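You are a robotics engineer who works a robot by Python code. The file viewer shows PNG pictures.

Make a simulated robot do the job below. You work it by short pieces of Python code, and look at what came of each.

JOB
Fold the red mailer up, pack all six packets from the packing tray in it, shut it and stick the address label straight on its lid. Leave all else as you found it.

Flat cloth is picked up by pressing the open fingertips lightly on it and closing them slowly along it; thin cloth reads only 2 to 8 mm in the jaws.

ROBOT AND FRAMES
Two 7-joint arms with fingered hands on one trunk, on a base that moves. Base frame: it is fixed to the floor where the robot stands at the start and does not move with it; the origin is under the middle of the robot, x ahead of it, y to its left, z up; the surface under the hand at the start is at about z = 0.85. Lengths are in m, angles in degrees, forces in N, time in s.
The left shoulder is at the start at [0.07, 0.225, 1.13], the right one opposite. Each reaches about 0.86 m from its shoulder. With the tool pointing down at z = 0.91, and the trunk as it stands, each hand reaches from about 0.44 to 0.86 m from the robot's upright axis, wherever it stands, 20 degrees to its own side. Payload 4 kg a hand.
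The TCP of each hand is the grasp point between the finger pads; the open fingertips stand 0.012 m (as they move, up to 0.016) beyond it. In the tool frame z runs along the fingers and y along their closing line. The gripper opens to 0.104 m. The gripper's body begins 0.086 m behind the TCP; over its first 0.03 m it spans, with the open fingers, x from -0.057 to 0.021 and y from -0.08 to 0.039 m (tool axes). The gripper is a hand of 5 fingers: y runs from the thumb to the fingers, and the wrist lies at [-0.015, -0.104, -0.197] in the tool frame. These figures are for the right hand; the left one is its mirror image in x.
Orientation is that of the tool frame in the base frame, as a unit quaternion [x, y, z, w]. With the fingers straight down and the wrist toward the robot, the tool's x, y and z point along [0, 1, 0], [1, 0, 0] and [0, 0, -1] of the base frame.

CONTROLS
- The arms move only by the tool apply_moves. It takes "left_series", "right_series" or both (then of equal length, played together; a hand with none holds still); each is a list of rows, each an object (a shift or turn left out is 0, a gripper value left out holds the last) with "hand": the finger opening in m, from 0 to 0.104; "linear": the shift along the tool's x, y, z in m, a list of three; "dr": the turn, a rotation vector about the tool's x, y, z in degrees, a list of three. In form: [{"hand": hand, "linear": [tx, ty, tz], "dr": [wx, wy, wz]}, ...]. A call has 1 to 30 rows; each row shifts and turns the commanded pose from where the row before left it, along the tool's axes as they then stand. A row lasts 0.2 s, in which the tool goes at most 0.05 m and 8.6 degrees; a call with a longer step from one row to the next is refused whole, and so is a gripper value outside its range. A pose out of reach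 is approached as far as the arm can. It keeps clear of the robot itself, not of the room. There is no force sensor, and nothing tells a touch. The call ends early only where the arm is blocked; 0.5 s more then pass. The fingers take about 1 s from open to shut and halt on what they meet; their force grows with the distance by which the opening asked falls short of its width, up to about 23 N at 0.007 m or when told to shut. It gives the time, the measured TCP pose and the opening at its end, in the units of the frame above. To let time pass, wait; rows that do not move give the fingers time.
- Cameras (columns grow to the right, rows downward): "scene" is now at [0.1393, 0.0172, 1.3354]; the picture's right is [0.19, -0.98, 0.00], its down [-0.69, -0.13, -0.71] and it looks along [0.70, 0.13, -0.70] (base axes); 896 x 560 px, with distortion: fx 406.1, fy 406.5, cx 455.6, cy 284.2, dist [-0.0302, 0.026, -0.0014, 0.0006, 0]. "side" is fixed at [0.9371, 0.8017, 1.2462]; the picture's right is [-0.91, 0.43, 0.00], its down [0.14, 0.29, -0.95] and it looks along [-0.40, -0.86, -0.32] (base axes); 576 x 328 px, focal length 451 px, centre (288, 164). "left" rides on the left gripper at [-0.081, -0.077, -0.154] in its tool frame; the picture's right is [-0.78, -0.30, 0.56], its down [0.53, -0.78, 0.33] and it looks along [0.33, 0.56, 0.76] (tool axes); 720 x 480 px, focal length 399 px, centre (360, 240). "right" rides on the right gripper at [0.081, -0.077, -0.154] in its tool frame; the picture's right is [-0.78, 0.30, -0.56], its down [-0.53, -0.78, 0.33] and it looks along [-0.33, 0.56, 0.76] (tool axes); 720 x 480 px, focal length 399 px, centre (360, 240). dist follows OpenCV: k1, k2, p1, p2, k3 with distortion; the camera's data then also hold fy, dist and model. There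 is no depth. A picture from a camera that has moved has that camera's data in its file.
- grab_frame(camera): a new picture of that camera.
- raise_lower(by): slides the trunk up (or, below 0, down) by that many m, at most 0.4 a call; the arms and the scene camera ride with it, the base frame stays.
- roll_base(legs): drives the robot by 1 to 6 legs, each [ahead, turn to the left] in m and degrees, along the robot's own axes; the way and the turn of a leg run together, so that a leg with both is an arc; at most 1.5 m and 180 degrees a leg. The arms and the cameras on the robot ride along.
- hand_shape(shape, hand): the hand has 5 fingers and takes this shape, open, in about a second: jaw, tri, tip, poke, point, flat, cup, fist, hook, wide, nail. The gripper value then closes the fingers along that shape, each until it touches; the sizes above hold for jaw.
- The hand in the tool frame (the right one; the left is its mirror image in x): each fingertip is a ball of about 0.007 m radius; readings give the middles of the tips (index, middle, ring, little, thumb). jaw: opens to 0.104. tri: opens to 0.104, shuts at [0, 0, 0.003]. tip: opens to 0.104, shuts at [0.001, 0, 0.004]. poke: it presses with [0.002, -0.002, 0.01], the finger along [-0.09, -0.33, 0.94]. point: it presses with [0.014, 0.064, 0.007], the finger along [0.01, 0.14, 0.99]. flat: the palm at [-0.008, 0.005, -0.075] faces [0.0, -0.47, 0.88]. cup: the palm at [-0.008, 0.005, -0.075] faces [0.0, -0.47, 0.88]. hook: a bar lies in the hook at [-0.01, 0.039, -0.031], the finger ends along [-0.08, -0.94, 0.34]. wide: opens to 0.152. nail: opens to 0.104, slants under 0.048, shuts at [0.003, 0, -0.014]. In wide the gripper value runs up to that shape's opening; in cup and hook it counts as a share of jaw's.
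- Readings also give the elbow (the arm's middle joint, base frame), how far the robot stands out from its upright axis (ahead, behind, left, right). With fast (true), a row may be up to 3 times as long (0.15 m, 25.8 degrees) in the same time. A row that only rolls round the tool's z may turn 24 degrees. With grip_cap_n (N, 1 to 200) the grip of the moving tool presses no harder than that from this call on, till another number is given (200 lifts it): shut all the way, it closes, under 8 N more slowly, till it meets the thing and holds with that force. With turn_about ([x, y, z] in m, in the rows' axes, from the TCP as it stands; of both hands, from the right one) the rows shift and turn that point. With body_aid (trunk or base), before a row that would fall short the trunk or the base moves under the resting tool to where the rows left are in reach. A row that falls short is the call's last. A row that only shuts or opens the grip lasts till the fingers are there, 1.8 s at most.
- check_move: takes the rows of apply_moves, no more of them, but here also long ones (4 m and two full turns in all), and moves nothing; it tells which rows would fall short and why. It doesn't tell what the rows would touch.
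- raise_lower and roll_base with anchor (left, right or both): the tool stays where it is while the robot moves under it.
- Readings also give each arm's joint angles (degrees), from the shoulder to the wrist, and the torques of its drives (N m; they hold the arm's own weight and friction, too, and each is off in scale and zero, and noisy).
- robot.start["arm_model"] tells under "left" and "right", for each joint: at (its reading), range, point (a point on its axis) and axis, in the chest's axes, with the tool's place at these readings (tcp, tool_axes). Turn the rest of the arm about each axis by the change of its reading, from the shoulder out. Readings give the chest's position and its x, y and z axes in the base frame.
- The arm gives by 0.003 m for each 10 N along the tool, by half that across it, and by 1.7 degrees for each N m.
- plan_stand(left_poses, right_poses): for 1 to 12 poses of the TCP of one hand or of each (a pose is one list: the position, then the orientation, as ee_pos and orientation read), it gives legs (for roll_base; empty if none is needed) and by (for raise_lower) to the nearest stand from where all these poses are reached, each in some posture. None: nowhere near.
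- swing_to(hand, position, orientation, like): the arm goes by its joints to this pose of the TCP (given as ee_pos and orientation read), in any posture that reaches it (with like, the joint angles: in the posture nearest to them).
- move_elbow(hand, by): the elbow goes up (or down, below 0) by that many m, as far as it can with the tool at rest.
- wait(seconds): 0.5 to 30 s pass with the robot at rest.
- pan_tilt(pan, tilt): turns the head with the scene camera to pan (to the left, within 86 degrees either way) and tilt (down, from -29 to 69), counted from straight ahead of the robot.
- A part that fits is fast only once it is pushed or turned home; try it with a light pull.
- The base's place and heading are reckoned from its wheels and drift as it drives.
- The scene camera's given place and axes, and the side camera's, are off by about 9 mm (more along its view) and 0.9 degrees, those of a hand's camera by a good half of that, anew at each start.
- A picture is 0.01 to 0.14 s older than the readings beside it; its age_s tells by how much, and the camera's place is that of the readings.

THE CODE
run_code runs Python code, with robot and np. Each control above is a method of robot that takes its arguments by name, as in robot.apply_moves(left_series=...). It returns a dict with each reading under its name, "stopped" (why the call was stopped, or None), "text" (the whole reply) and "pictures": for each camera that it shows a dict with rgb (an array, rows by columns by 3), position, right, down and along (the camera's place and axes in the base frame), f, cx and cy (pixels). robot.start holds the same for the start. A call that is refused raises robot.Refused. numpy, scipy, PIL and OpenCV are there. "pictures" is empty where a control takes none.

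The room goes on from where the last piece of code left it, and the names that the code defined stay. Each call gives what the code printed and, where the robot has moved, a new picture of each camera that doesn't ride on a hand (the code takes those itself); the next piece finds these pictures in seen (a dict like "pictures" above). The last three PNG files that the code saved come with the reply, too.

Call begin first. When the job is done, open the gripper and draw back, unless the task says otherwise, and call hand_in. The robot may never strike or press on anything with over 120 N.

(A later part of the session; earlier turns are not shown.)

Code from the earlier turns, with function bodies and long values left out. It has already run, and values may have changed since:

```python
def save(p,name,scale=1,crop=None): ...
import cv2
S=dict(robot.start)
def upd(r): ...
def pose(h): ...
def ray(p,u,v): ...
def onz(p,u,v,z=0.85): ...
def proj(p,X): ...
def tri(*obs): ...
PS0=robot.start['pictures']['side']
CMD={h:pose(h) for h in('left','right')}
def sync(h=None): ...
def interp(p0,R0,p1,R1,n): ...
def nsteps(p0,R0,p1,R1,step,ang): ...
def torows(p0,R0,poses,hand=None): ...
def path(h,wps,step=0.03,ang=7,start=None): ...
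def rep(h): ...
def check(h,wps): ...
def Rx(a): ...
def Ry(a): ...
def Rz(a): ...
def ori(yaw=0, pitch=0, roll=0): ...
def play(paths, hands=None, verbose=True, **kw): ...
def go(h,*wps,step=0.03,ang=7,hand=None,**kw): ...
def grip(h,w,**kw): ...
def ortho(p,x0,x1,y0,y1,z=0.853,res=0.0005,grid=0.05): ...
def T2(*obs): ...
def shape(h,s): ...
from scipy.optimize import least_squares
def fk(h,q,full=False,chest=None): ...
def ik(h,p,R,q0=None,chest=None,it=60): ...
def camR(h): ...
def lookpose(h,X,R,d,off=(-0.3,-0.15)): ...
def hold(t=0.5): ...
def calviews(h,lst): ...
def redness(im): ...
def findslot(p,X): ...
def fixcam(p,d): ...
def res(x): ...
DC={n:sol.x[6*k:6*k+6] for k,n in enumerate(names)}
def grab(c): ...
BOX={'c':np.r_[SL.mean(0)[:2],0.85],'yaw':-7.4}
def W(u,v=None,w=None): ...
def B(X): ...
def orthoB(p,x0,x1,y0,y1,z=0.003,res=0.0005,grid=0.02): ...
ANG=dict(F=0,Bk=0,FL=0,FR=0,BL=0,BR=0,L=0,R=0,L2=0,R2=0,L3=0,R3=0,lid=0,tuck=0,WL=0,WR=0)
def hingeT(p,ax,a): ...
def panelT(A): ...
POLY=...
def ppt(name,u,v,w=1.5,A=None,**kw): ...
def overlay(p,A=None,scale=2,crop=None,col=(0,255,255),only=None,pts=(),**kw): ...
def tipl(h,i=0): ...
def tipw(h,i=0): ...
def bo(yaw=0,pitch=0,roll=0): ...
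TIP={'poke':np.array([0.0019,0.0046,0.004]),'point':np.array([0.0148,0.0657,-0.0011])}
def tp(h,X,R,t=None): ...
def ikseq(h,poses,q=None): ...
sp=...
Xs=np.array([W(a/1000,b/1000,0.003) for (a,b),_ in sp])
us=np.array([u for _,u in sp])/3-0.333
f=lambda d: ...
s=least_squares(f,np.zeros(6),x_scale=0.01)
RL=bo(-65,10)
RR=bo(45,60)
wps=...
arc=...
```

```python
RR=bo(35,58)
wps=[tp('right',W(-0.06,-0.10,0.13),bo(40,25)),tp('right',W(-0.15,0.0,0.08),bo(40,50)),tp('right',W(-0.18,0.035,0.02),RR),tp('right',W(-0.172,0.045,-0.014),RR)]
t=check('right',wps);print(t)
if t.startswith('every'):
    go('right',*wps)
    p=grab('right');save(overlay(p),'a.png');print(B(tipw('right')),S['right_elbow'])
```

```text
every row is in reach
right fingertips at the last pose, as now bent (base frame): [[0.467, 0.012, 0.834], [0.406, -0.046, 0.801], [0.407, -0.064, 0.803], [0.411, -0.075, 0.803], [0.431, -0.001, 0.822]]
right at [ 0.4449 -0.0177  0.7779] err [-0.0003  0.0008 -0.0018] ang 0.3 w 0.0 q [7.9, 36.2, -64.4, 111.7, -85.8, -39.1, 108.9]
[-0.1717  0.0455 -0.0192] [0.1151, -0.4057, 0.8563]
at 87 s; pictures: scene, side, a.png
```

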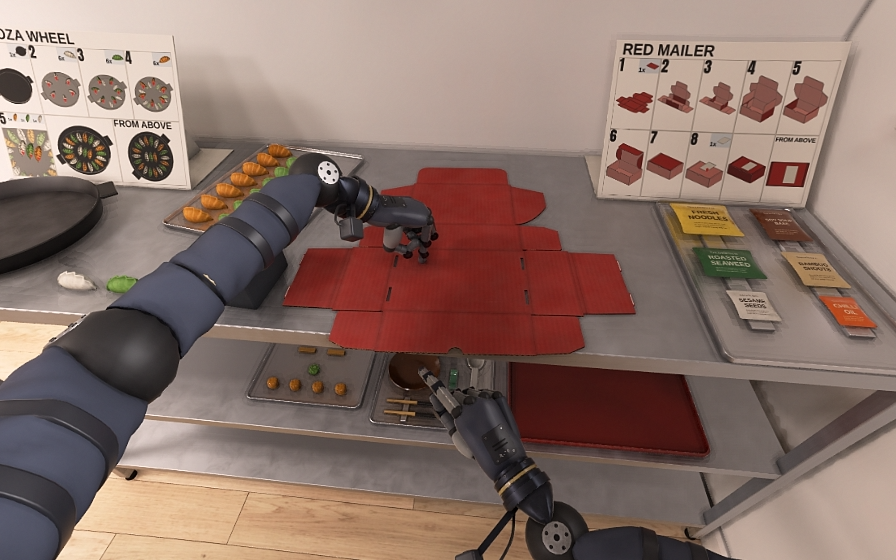

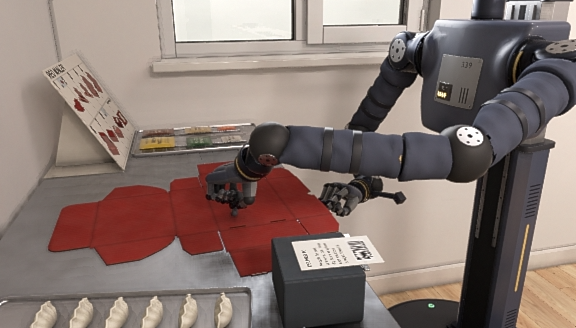

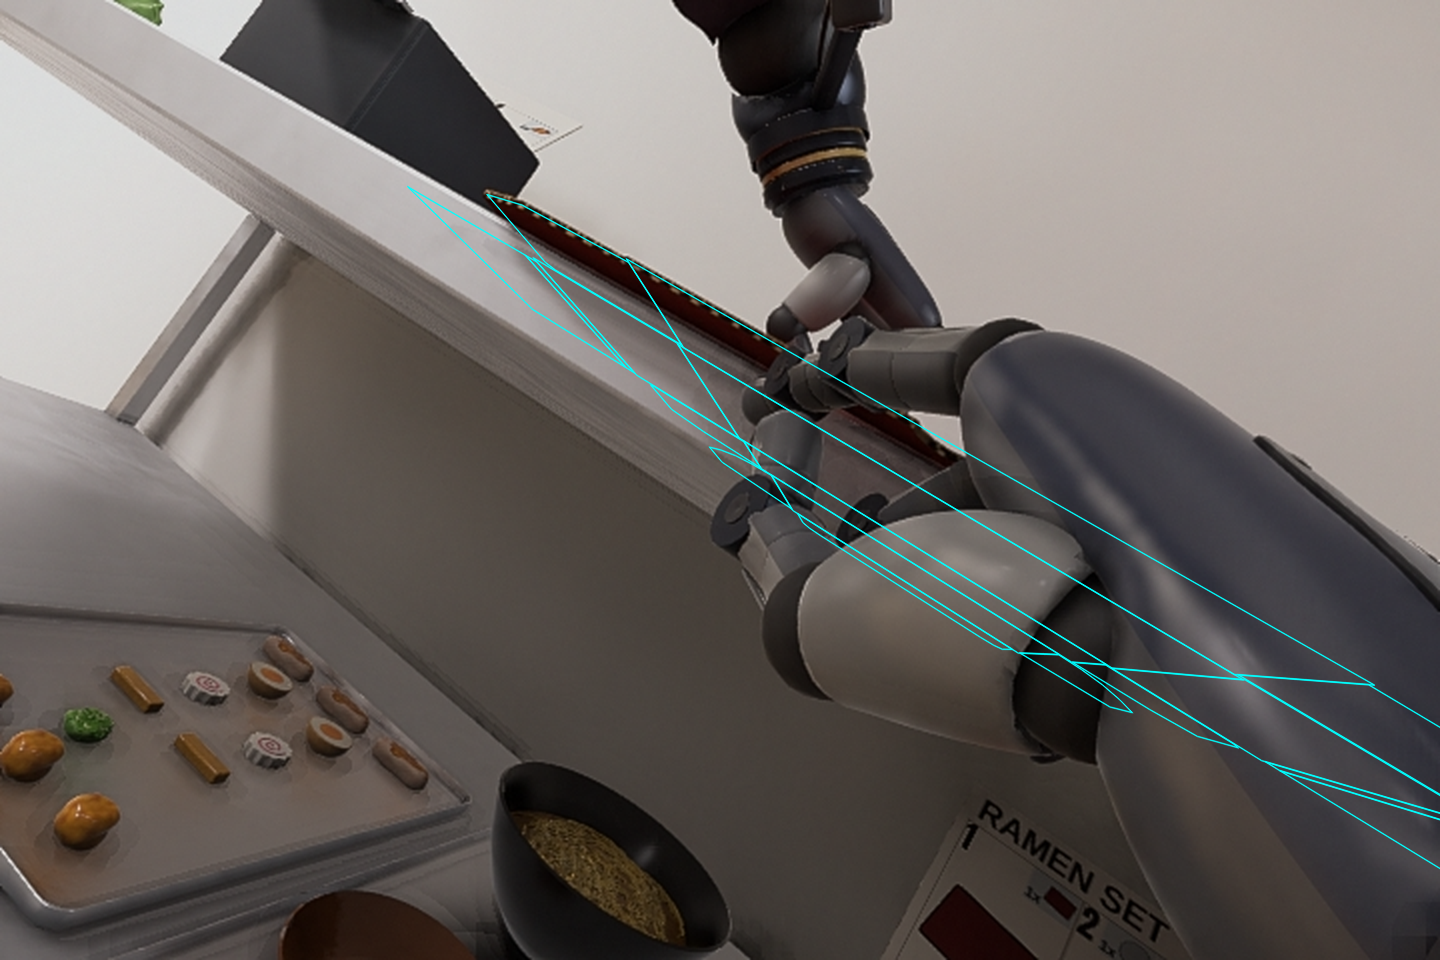

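```python
TIP['point']=np.array([0.0145,0.0635,0.0005]);TIP['poke']=np.array([0.0025,0.001,0.003])
def farc(l,v=45,yaw=35): return [tp('right',ppt('F',-76.5-r,v,-7,F=th),bo(yaw,pit)) for th,r,pit in l]
go('right',tp('right',W(-0.147,0.045,-0.012),RR),step=0.01)
print(B(tipw('right')))
go('right',*farc([(0,70.5,58),(10,69,58),(20,66,56),(30,64,54),(45,62,48)]),step=0.008,ang=4)
print(B(tipw('right')),tipl('right'))
def look(cams=('scene','side'),crops=None,**kw):
    global LP
    LP={c:grab(c) for c in cams}
    cr={'scene':(250,100,680,400),'side':(30,60,400,300)};cr.update(crops or {})
    for c,n in zip(cams,'abc'):
        save(overlay(LP[c],scale={'scene':3,'side':3}.get(c,2),crop=cr.get(c),**kw),n+'.png')
look(F=45)
```

```text
right at [ 0.4681 -0.0211  0.7827] err [-0.0016  0.0005 -0.0017] ang 0.3 w 0.0 q [10.4, 35.8, -62.7, 110.2, -83.0, -36.7, 108.8]
[-0.1482  0.0451 -0.0144]
right at [ 0.4801 -0.0271  0.8423] err [-0.0023  0.0012 -0.0002] ang 0.6 w 0.0962 q [21.1, 40.5, -63.8, 124.1, -41.1, -42.1, 77.2]
[-0.1303  0.0443  0.0379] [ 0.0135  0.0612 -0.0002]
at 91 s; pictures: scene, side, a.png, b.png
```

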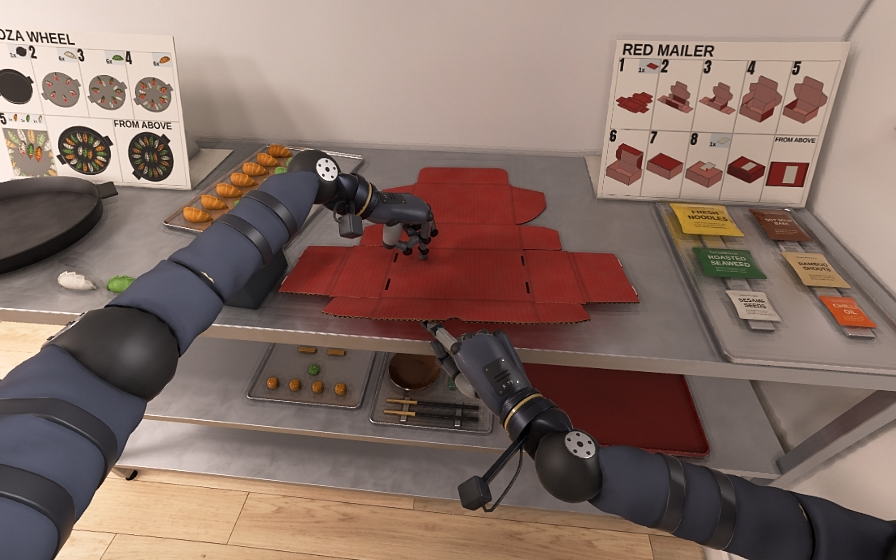

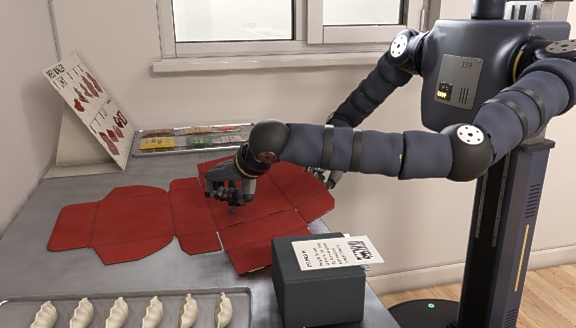

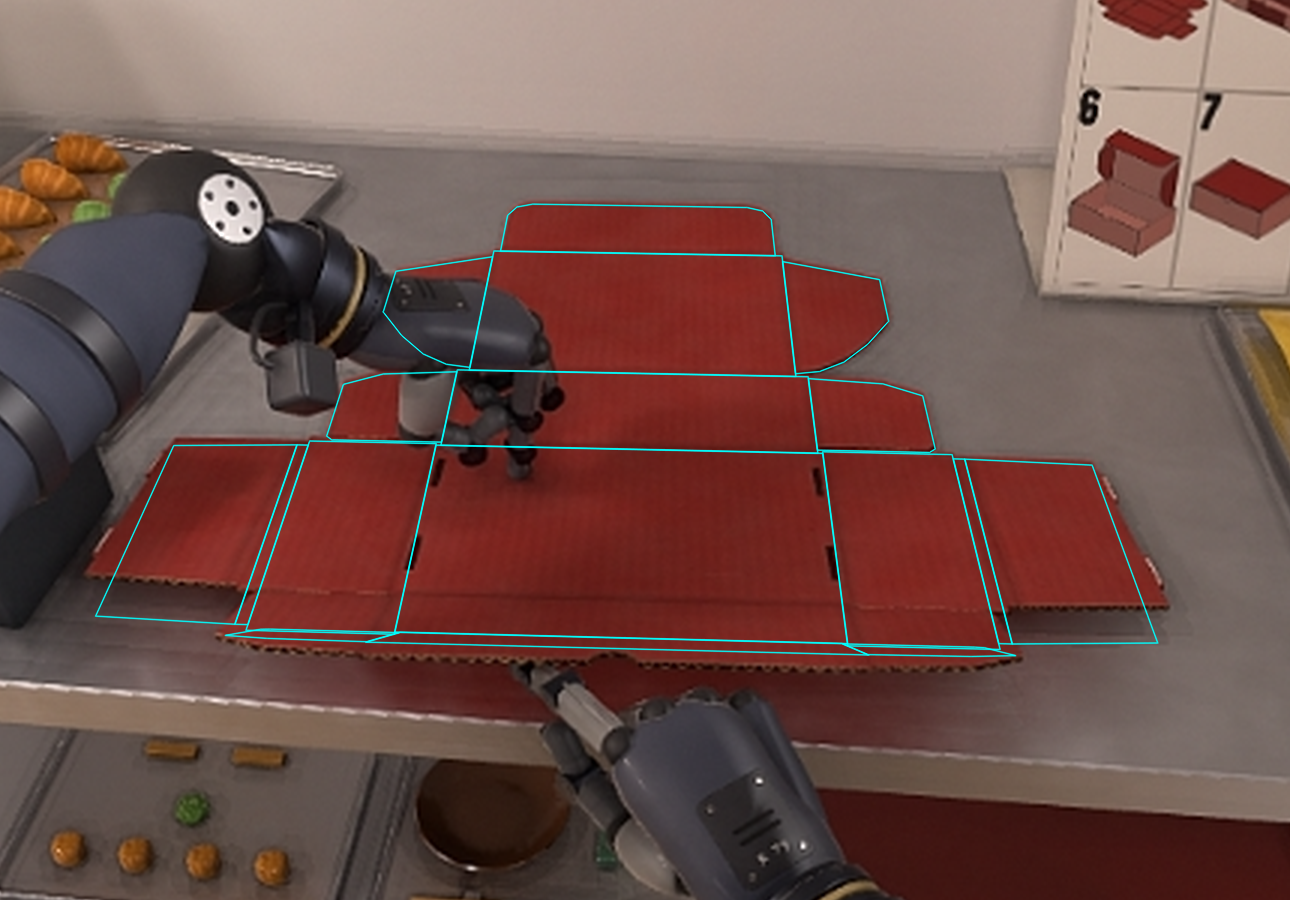

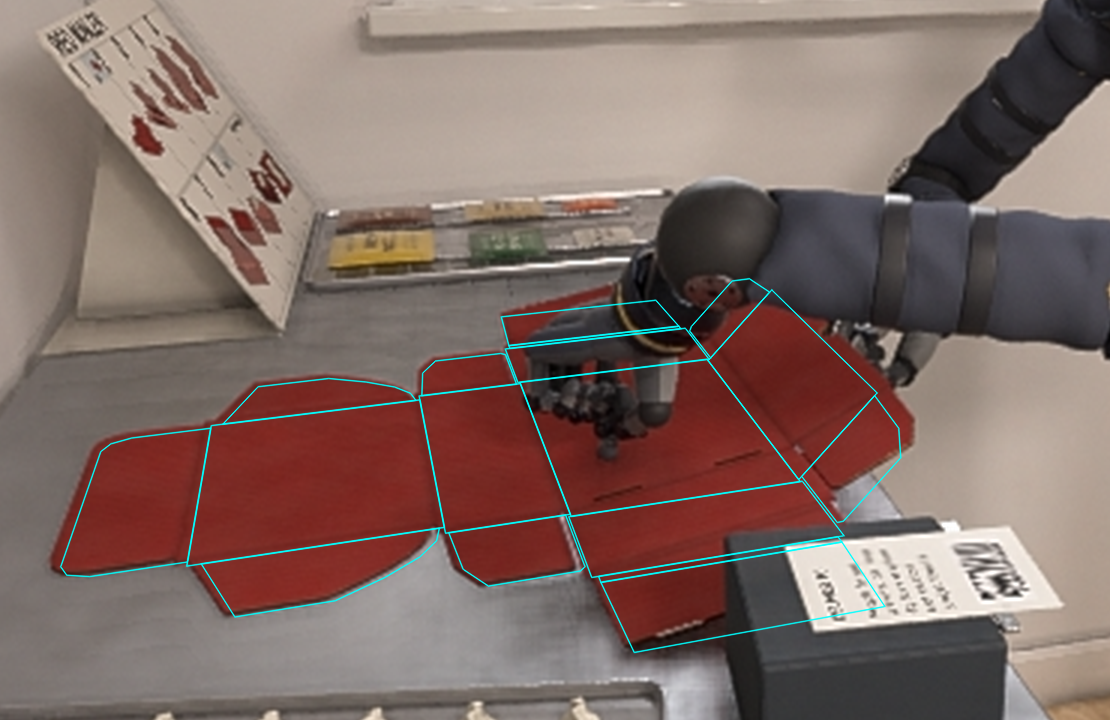

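```python
print(B(tipw('left')),S['left_joint torques'])
go('right',*farc([(30,64,54),(20,66,56),(10,69,58),(0,70.5,58)]),tp('right',W(-0.147,0.045,-0.012),RR),step=0.01,ang=4)
print(B(tipw('left')),S['left_joint torques'])
go('left',tp('left',W(0.04,0.06,0.025),RL),step=0.01)
RL=bo(-75,5)
go('left',tp('left',W(-0.025,0.04,0.025),RL))
look(('scene','side','right'))
```

```text
[0.041  0.0628 0.0166] [12.38, 0.45, 0.78, 2.14, -0.15, -1.2, -0.19]
right at [ 0.4695 -0.0219  0.7832] err [-0.0002 -0.0003 -0.0012] ang 0.0 w 0.0 q [8.7, 35.1, -60.6, 109.9, -84.4, -35.2, 109.3]
[0.0396 0.0642 0.0089] [18.68, 1.29, 3.7, 3.13, 0.18, -0.15, -0.16]
left at [0.6837 0.0013 0.879 ] err [0.0012 0.0013 0.0012] ang 0.2 w 0.0 q [70.5, 12.5, -59.5, 50.2, 92.1, -62.1, -48.3]
left at [ 0.6157 -0.0124  0.8784] err [-0.0001 -0.0004  0.0005] ang 0.1 w 0.0 q [68.9, 16.7, -63.1, 65.6, 90.9, -67.3, -44.0]
at 95 s; pictures: scene, side, a.png, b.png, c.png
```

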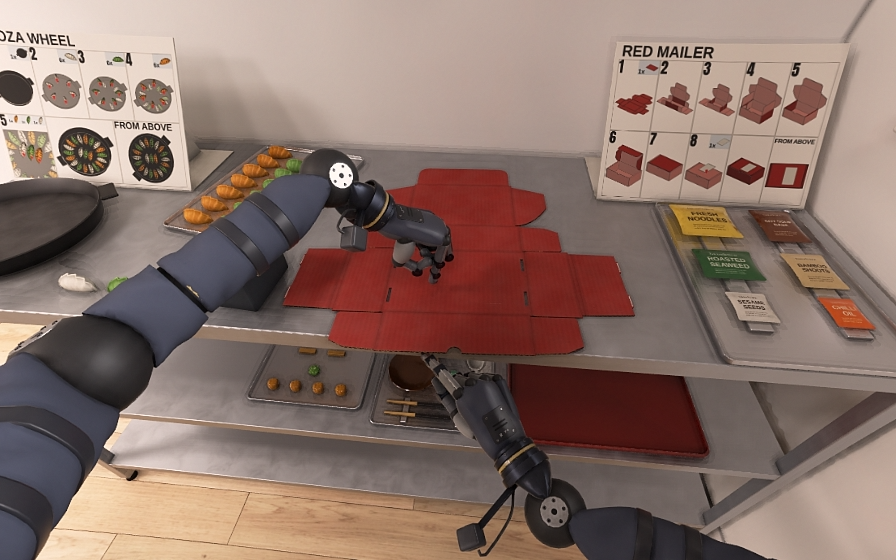

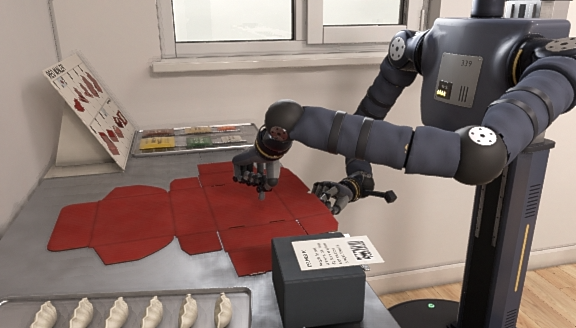

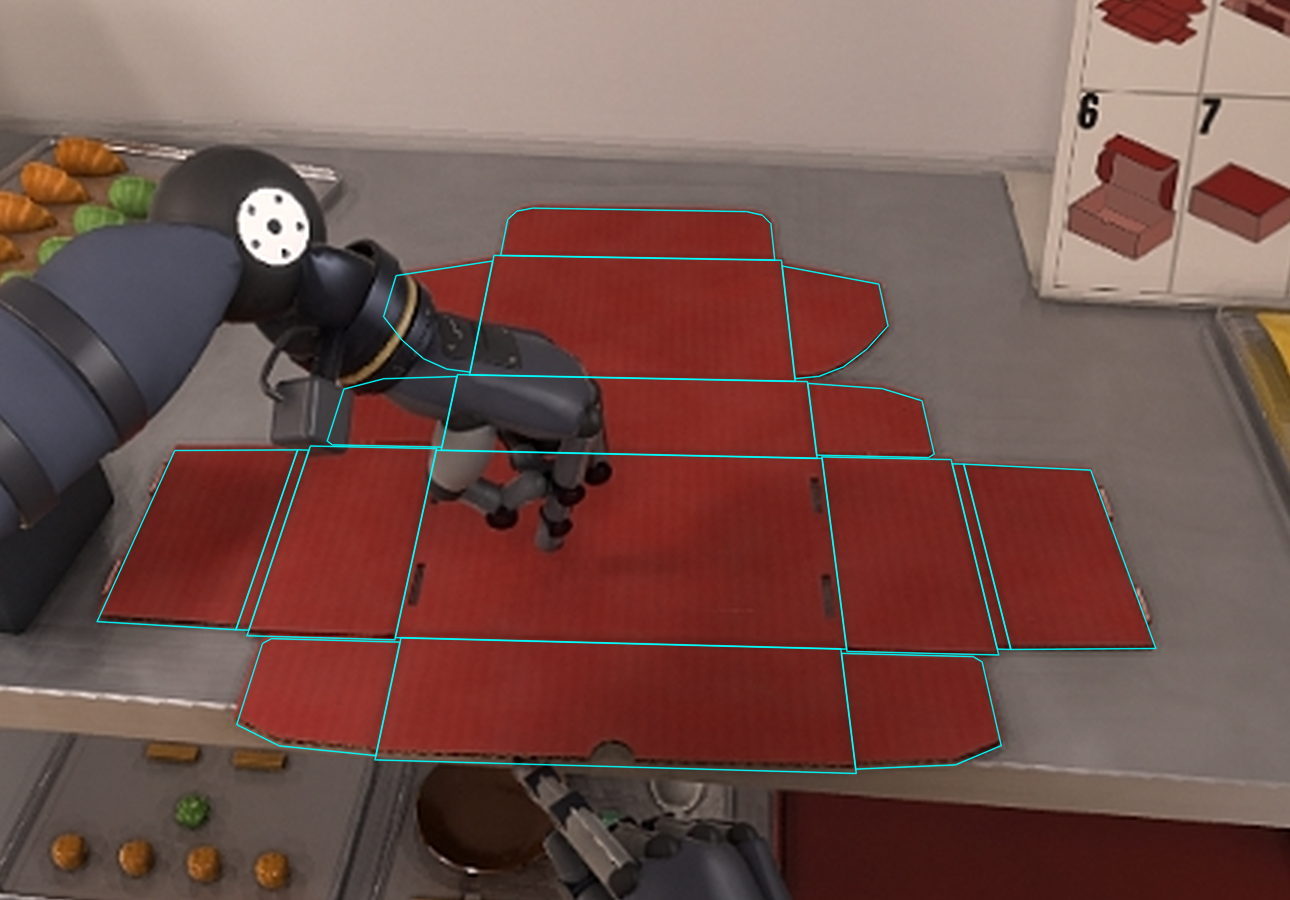

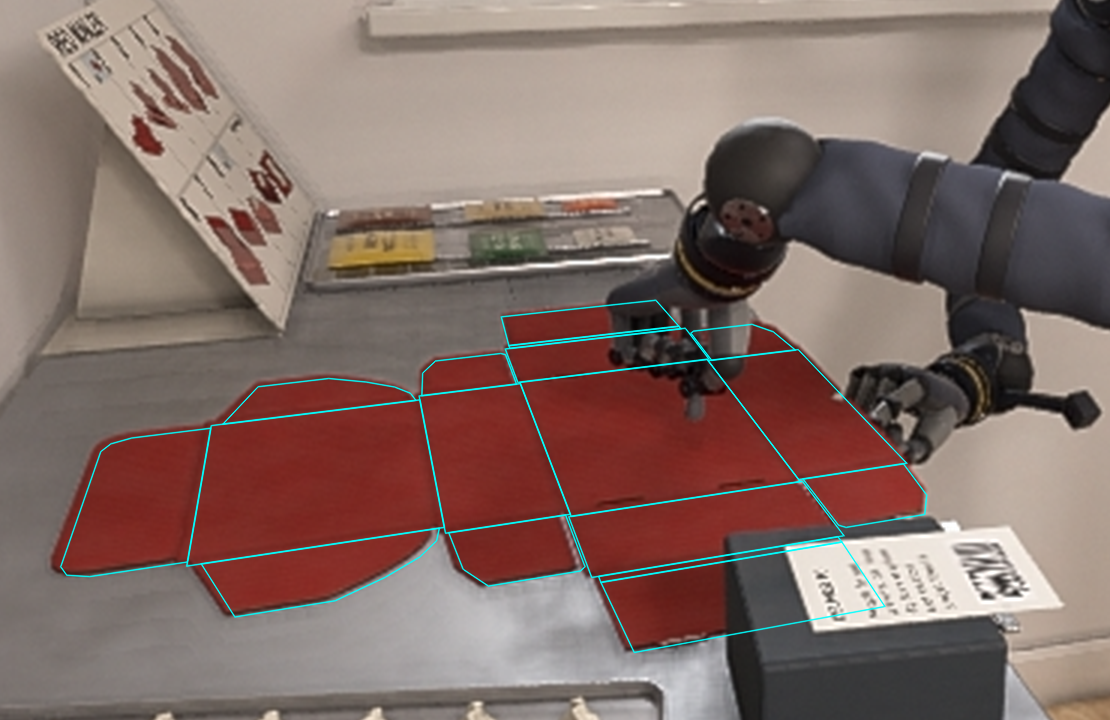

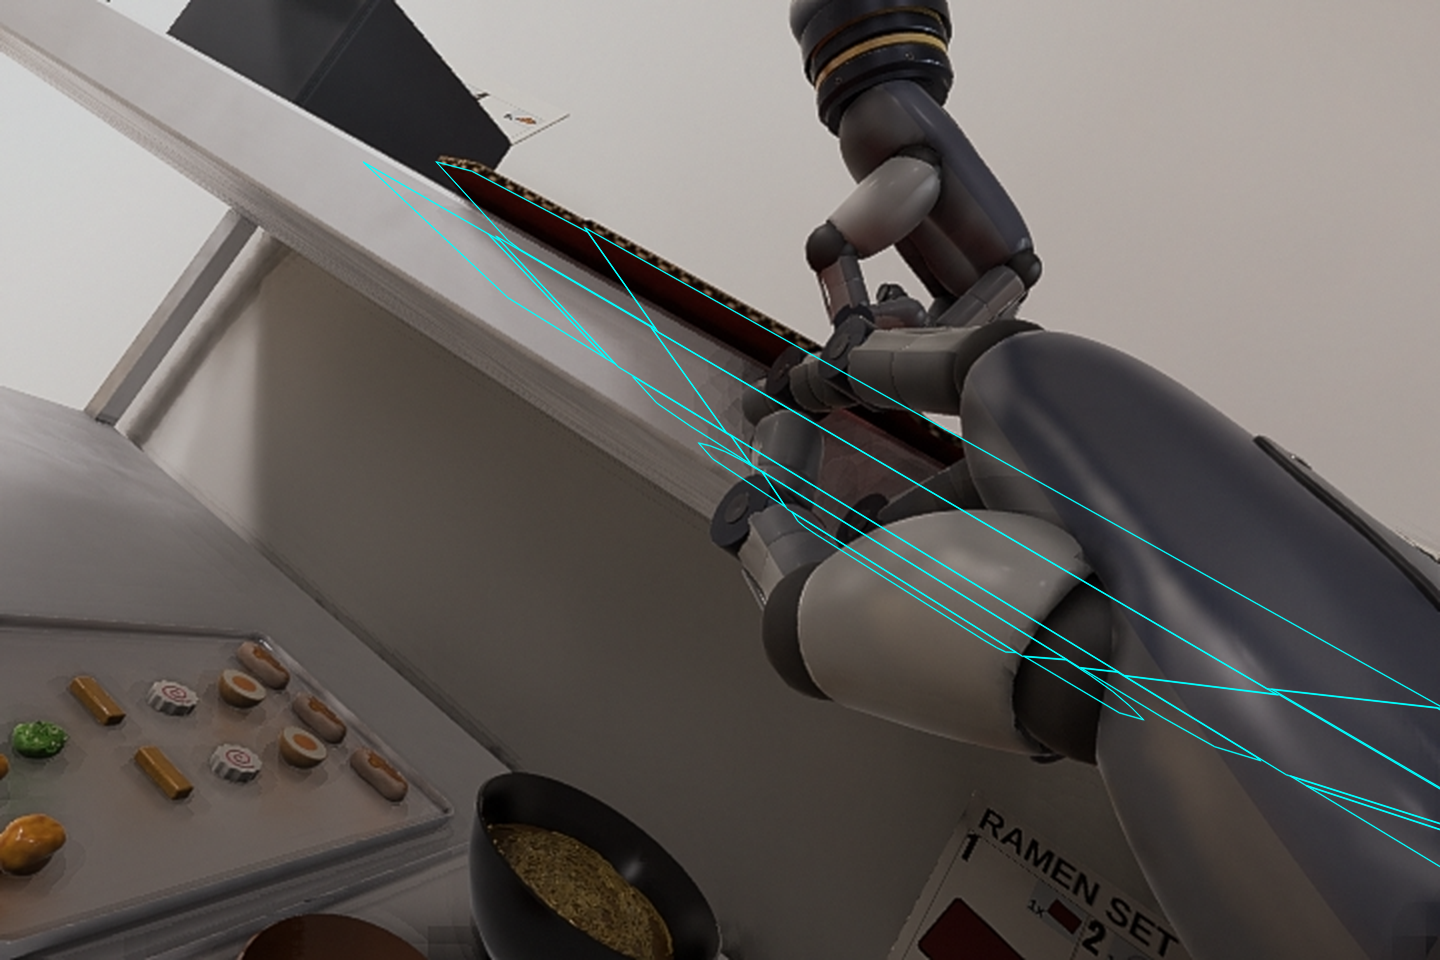

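```python
go('left',tp('left',W(-0.025,0.04,0.004),RL),step=0.006); print(B(tipw('left')),S['left_joint torques'])
go('right',*farc([(0,70.5,58),(10,69,58),(20,66,56),(30,64,54),(45,62,48)]),step=0.008,ang=4)
print(B(tipw('right')),tipl('right'),S['right_joint torques']);print(B(tipw('left')),S['left_joint torques'])
q=grab('side');save(overlay(q,scale=3,crop=(30,60,400,300),F=45),'c.png')
go('right',*farc([(55,62,45),(65,62,42),(75,62,39),(85,62,36)]),step=0.008,ang=4)
print(B(tipw('right')),tipl('right'),S['right_joint torques']);print(B(tipw('left')),S['left_joint torques'])
look(F=85)
```

```text
left at [ 0.6162 -0.0131  0.8639] err [ 0.0004 -0.0011  0.007 ] ang 0.4 w 0.0 q [67.4, 16.2, -63.0, 64.4, 90.6, -66.2, -45.8]
[-0.0243  0.04    0.0115] [15.51, 0.88, 3.65, 1.75, -0.03, -0.2, -0.29]
right at [ 0.4792 -0.0281  0.8435] err [-0.0032  0.0002  0.001 ] ang 0.4 w 0.0961 q [19.6, 40.2, -62.3, 123.8, -40.8, -40.8, 76.3]
[-0.1292  0.0425  0.0395] [0.012  0.0623 0.0001] [10.82, 2.72, 5.6, 7.92, -1.16, 0.03, 0.07]
[-0.0237  0.0409  0.0115] [14.52, 0.13, 2.64, 2.26, 0.16, -0.44, -0.19]
right at [ 0.5075 -0.0369  0.875 ] err [-0.0028  0.0001 -0.0006] ang 0.7 w 0.0001 q [37.1, 41.9, -65.1, 126.7, -7.3, -51.9, 61.5]
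[-0.0936  0.0448  0.0629] [ 0.0141  0.064  -0.0008] [11.93, 3.36, 6.6, 5.0, -1.27, 0.43, 0.04]
[-0.0235  0.0403  0.0123] [14.51, 0.56, 2.64, 1.82, 0.13, -0.76, -0.15]
at 100 s; pictures: scene, side, c.png, a.png, b.png
```

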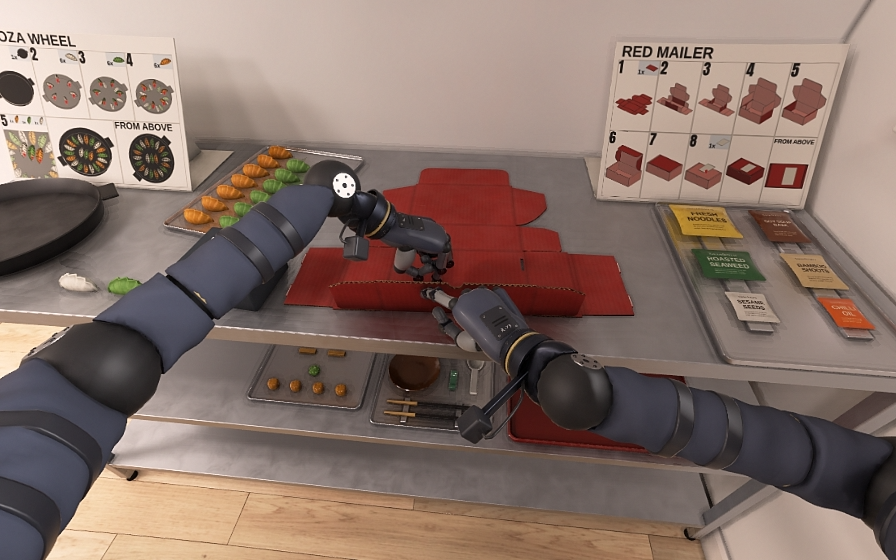

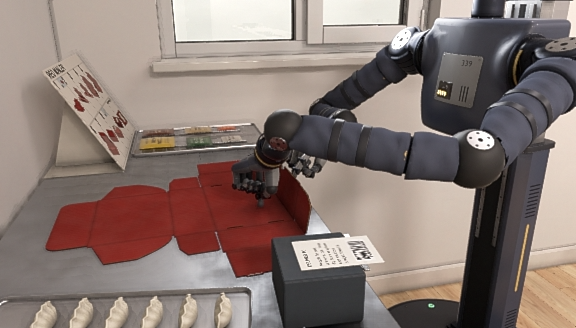

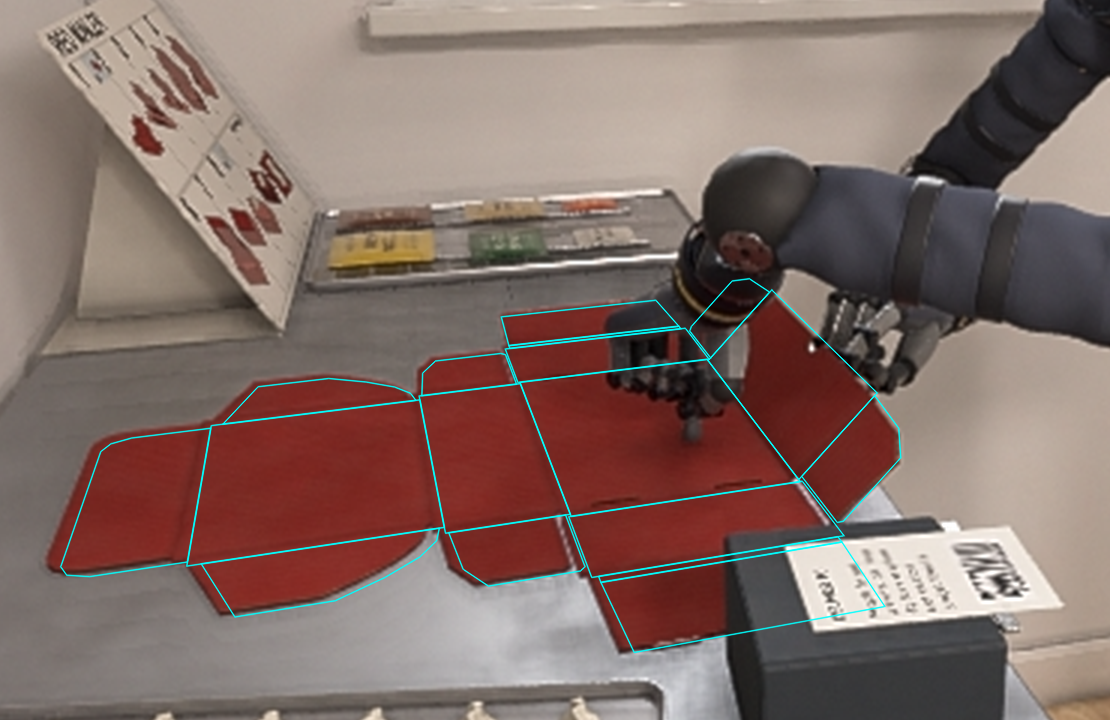

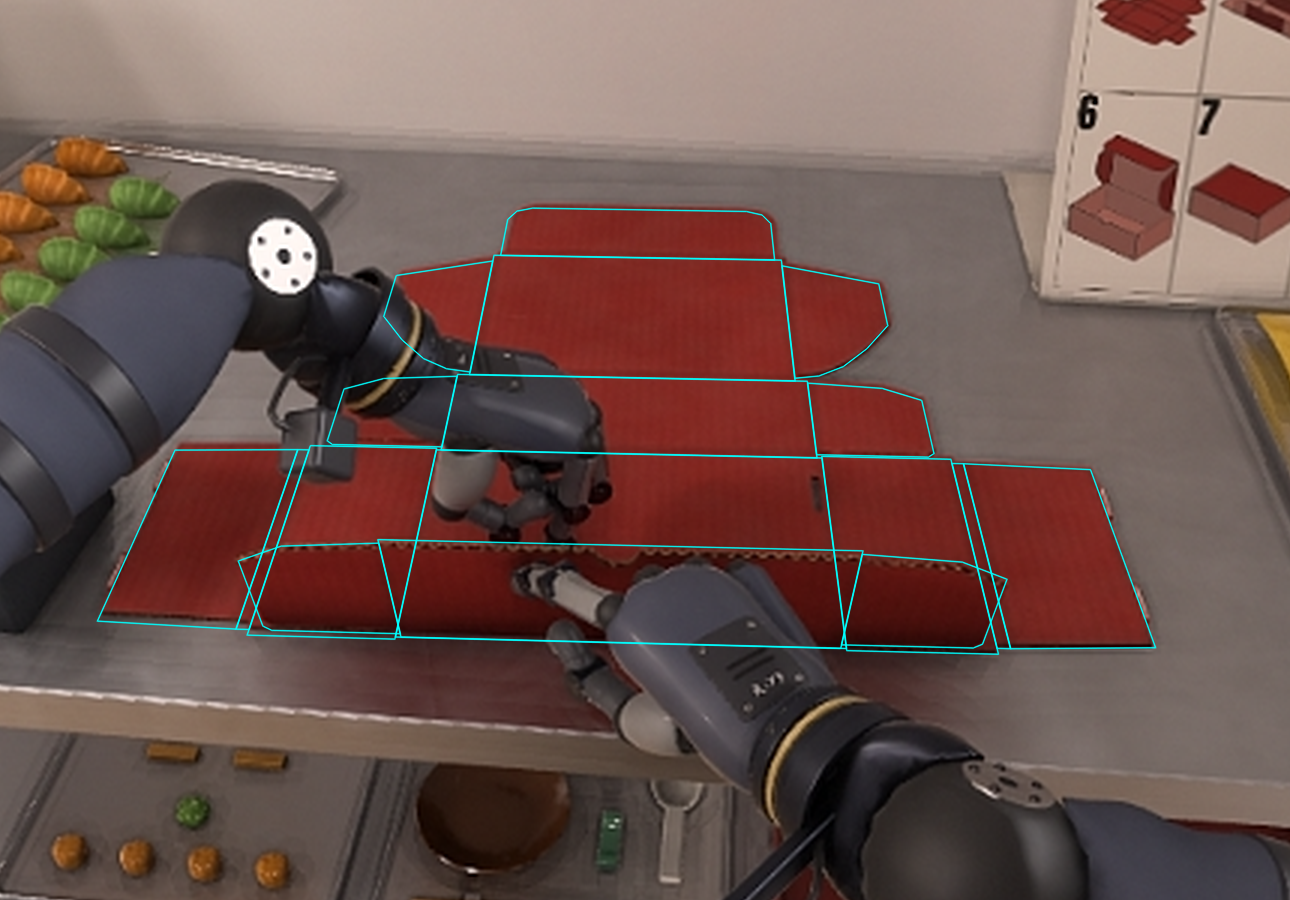

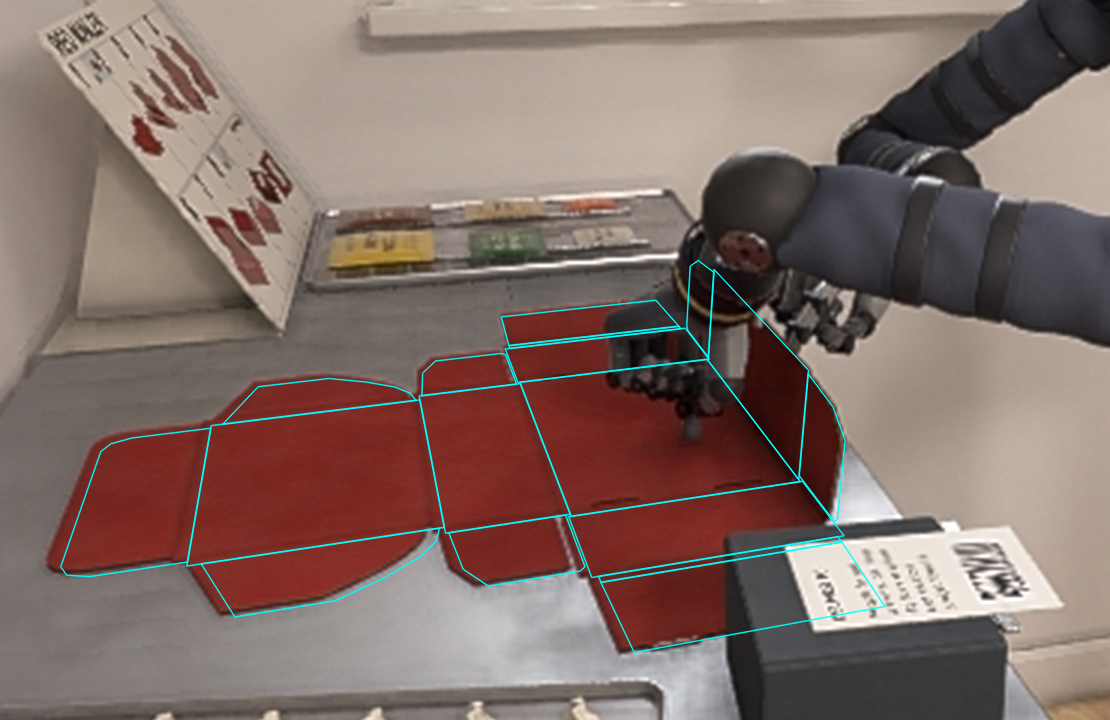

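```python
go('right',*farc([(70,62,40),(55,62,45),(40,62,50),(25,64,54)]),step=0.012,ang=5)
hold(1)
look(F=60)
```

```text
right at [ 0.4754 -0.0241  0.8196] err [ 0.0001  0.0003 -0.0002] ang 0.3 w 0.0001 q [10.6, 36.6, -57.8, 118.4, -61.5, -34.3, 88.4]
at 104 s; pictures: scene, side, a.png, b.png
```

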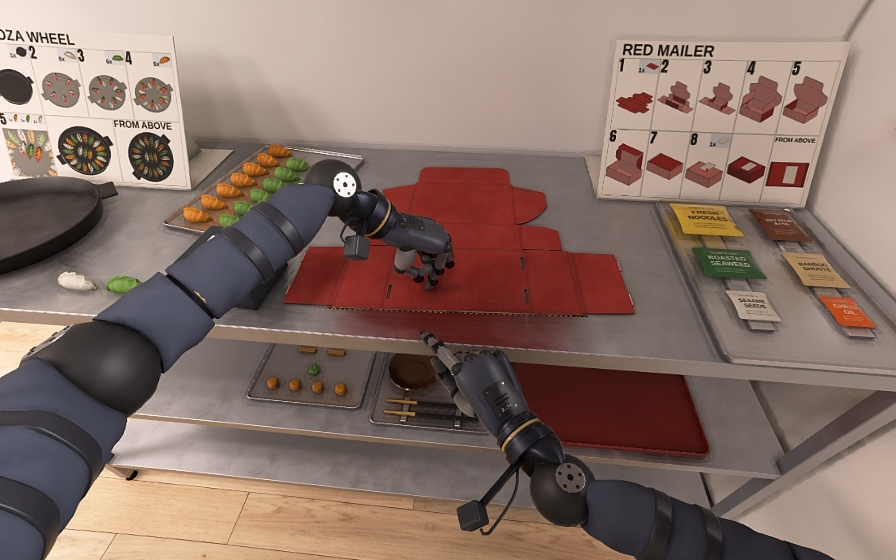

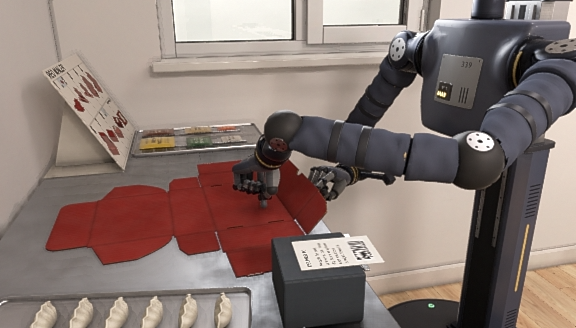

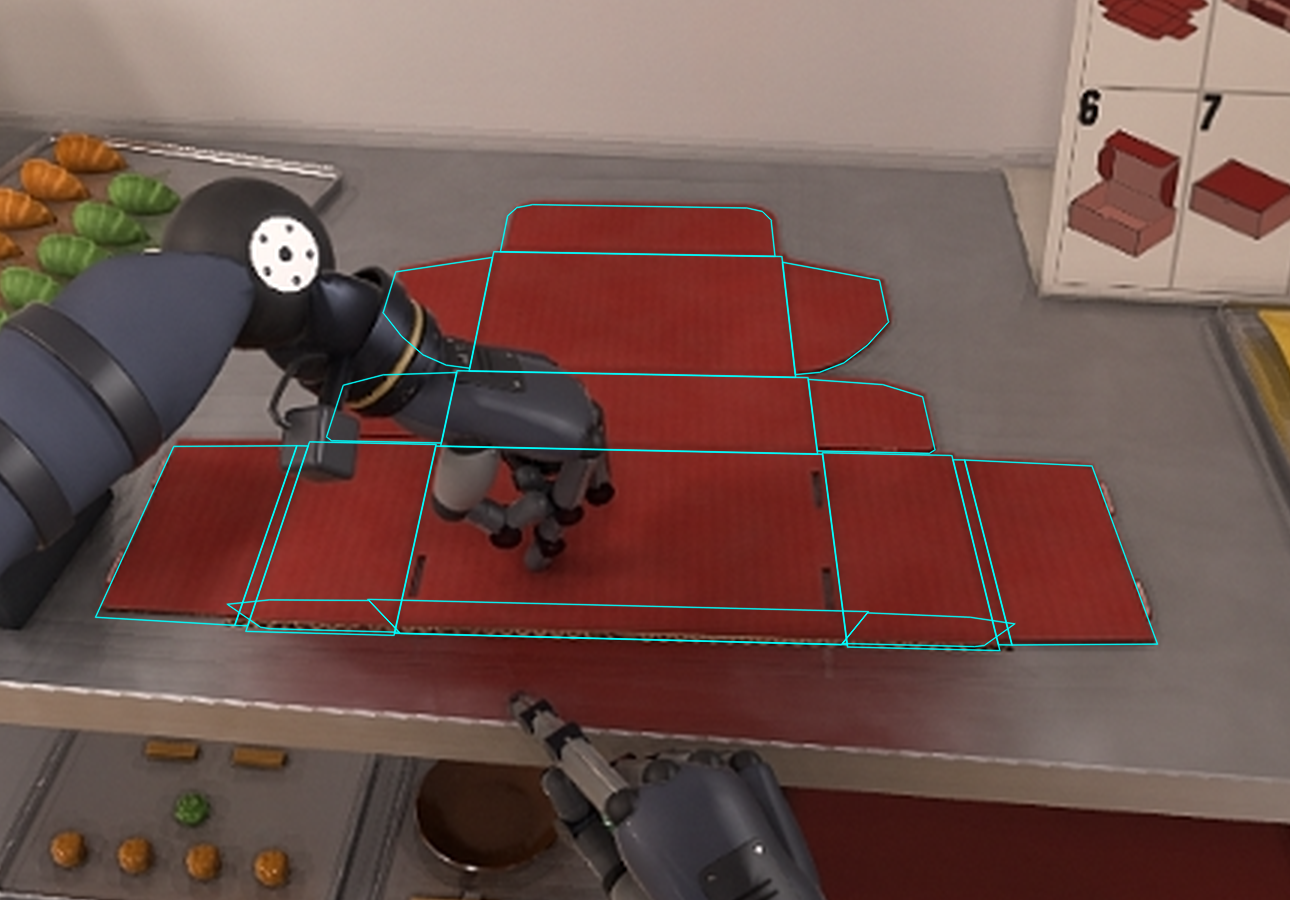

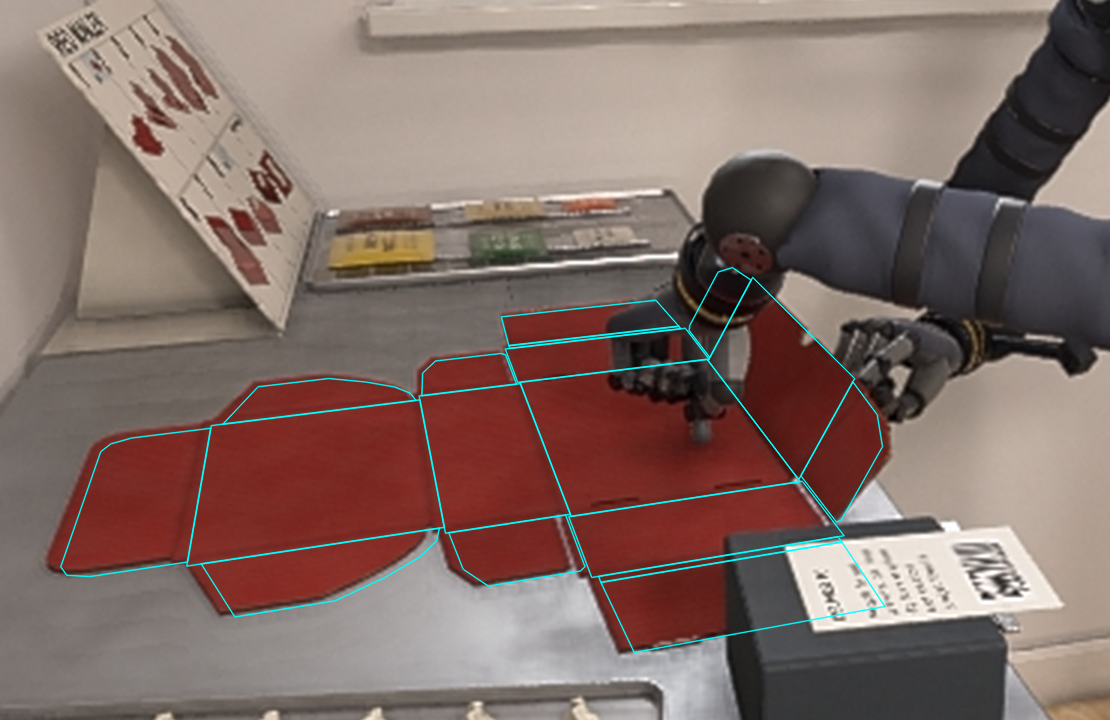

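```python
print(B(tipw('left')),tipl('left'))
RL=bo(-85,15)
go('left',tp('left',W(-0.025,0.04,0.03),bo(-75,5)),step=0.01)
go('left',tp('left',W(0.035,0.05,0.03),RL))
ANG['F']=51
# free edges of each panel (index pairs)
def free_edges():
    E=[]
    for n,pl in POLY.items():
        m=len(pl)
        for i in range(m):
            a,b=np.array(pl[i],float),np.array(pl[(i+1)%m],float)
            if n=='base': E.append((n,a,b,'c'));continue
            if n in('F',) : k='f' if i==2 else 'c'
            elif n in('Bk','lid'): k='c'
            elif n=='tuck': k='c' if i==0 else 'f'
            elif n in('L','R','L2','R2'): k='f' if i in(1,3) else 'c'
            elif n in('L3','R3'): k='c' if i==0 else 'f'
            else: k='c' if i==m-1 else 'f'
            E.append((n,a,b,k))
    return E
EDG=free_edges()
from scipy.ndimage import map_coordinates, gaussian_filter
from matplotlib.path import Path as MP
```

```text
[-0.0283  0.0469  0.01  ] [-0.0033 -0.0069  0.0003]
left at [ 0.6156 -0.0111  0.8843] err [-0.0002  0.0009  0.0014] ang 0.2 w 0.0 q [69.4, 16.5, -62.3, 65.5, 90.8, -68.5, -43.8]
left at [ 0.6757 -0.0094  0.8838] err [-0.0012  0.0004  0.0012] ang 0.1 w 0.0 q [76.6, 0.3, -53.0, 19.8, 102.6, -79.0, -82.9]
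Traceback (most recent call last):
  File "code25", line 25, in <module>
    from matplotlib.path import Path as MP
ModuleNotFoundError: No module named 'matplotlib'
at 106 s; pictures: scene, side
```

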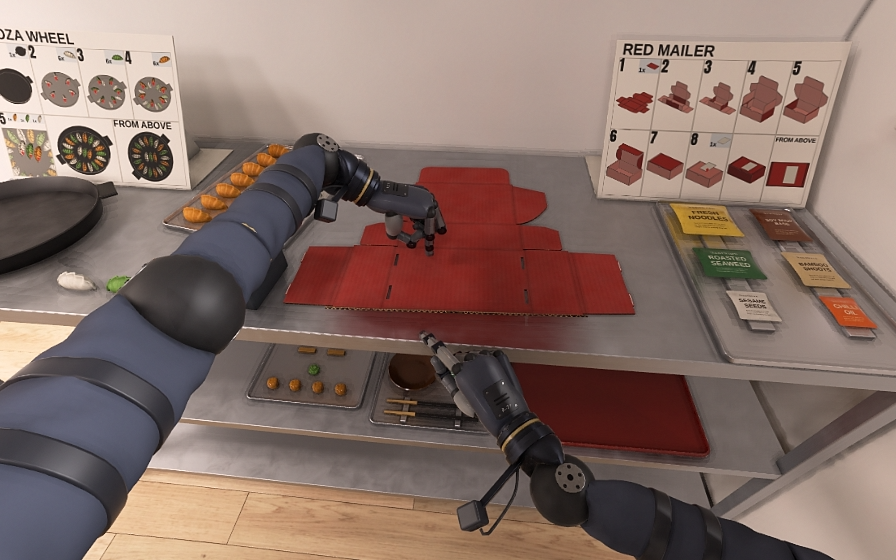

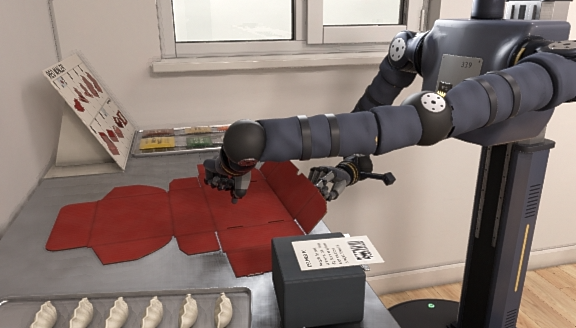

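```python
def modelpts(A,box,samples):
    T=panelT(A);R=Rz(box['yaw'])@Ry(-box.get('pitch',0))@Rx(box.get('roll',0))
    out=np.zeros((len(samples),3))
    nm=np.array([s[0] for s in samples]);L=np.array([[s[1][0],s[1][1],1.5,1] for s in samples])
    for n in set(nm): out[nm==n]=(L[nm==n]@T[n].T)[:,:3]
    return box['c']+out/1000@R.T
SAMP=[];SDIR=[]
for n,a,b,k in EDG:
    l=np.linalg.norm(b-a);m=int(l//9)
    for i in range(m):
        x=a+(b-a)*(i+0.5)/m;SAMP.append((n,x));SDIR.append((n,x+(b-a)/l))
def rratio(im):
    f=gaussian_filter(im.astype(float),(0.6,0.6,0));return (f[...,0]-f[...,1])/(f[...,0]+f[...,1]+20)
def mmask(p,A,box,k=2):
    H,Wd=p['rgb'].shape[:2];m=np.zeros((H*k,Wd*k),np.uint8)
    for n,pl in POLY.items():
        X=modelpts(A,box,[(n,x) for x in pl])
        if ((X-p['position'])@p['along']).min()<0.02: continue
        uv=(proj(p,X)+0.5)*k-0.5
        cv2.fillPoly(m,[np.round(np.clip(uv,-5000,5000)).astype(np.int32)],1)
    return m
def fit(pics,free=('x','y','yaw'),rng=(10,6,3,3),apply=True,verbose=True):
    A=dict(ANG);box=dict(BOX);box['c']=BOX['c'].copy();rr=[rratio(p['rgb']) for p in pics]
    def setp(x):
        A2=dict(A);b=dict(box);b['c']=box['c'].copy()
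        for n,d in zip(free,x):
            if n in 'xyz': b['c']['xyz'.index(n)]+=d/1000
            elif n in('yaw','pitch','roll'): b[n]=b.get(n,0)+d
            else: A2[n]+=d
        return A2,b
    x=np.zeros(len(free))
    for R_ in rng:
        A2,b=setp(x);X=modelpts(A2,b,SAMP);X2=modelpts(A2,b,SDIR);M=[]
        for p,r in zip(pics,rr):
            H,Wd=r.shape;uv=proj(p,X);t=proj(p,X2)-uv;t/=np.linalg.norm(t,axis=1)[:,None]+1e-9;nn=np.stack([-t[:,1],t[:,0]],1)
            dist=(X-p['position'])@p['along']
            mk=mmask(p,A2,b);g=lambda im,q,k=1,o=1: map_coordinates(im,[(q[...,1]+0.5)*k-0.5,(q[...,0]+0.5)*k-0.5],order=o,mode='nearest')
            a1=g(mk,uv+2*nn,2,0);a2=g(mk,uv-2*nn,2,0)
            nn[a1>a2]*=-1
            ok=(a1!=a2)&(g(mk,uv+5*nn,2,0)==0)&(uv[:,0]>8)&(uv[:,0]<Wd-8)&(uv[:,1]>8)&(uv[:,1]<H-8)&(dist>0.03)
            Rr=R_*(1 if Wd!=720 else 1.8)
            s=np.arange(-Rr,Rr+0.01,0.25);Q=uv[:,None]+s[None,:,None]*nn[:,None]
            vi=g(r,Q-1.2*nn[:,None]);vo=g(r,Q+1.2*nn[:,None]);sc=(vi-vo)*(g(r,Q-2.5*nn[:,None])>0.36)
            j=sc.argmax(1);ok&=(sc.max(1)>0.15)&(j>0)&(j<len(s)-1)
            M.append((p,np.where(ok)[0],Q[np.arange(len(j)),j][ok],nn[ok],dist[ok]/p['f']*1000))
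        def f(x):
            X=modelpts(*setp(x),SAMP);o=[]
            for p,i,q,nn,mm in M:
                if len(i): o.append((((q-proj(p,X[i]))*nn).sum(1)*mm-0.9)/(0.6+0.4*mm))
            return np.concatenate(o+[np.array(x)/40])
        s=least_squares(f,x,loss='cauchy',f_scale=max(1,R_/3),diff_step=None,x_scale=1.0);x=s.x
    A2,b=setp(x)
    if verbose: print('fit n',[len(m[1]) for m in M],'med %.2f'%np.median(np.abs(s.fun)),'c',b['c'],'yaw %.2f'%b['yaw'],{n:round(A2.get(n,b.get(n,0)),1) for n in free if n not in('x','y','z','yaw')})
    if apply: ANG.update(A2);BOX.update(b)
    return A2,b
def views(cams=('scene','side')): return [grab(c) for c in cams]
V=views(('scene','side','left'))
fit(V,('x','y','yaw','F'))
look(('scene','side','left'))
```

```text
fit n [277, 155, 42] med 0.78 c [ 0.6384 -0.0574  0.85  ] yaw -8.06 {'F': np.float64(48.9)}
at 106 s; pictures: a.png, b.png, c.png
```

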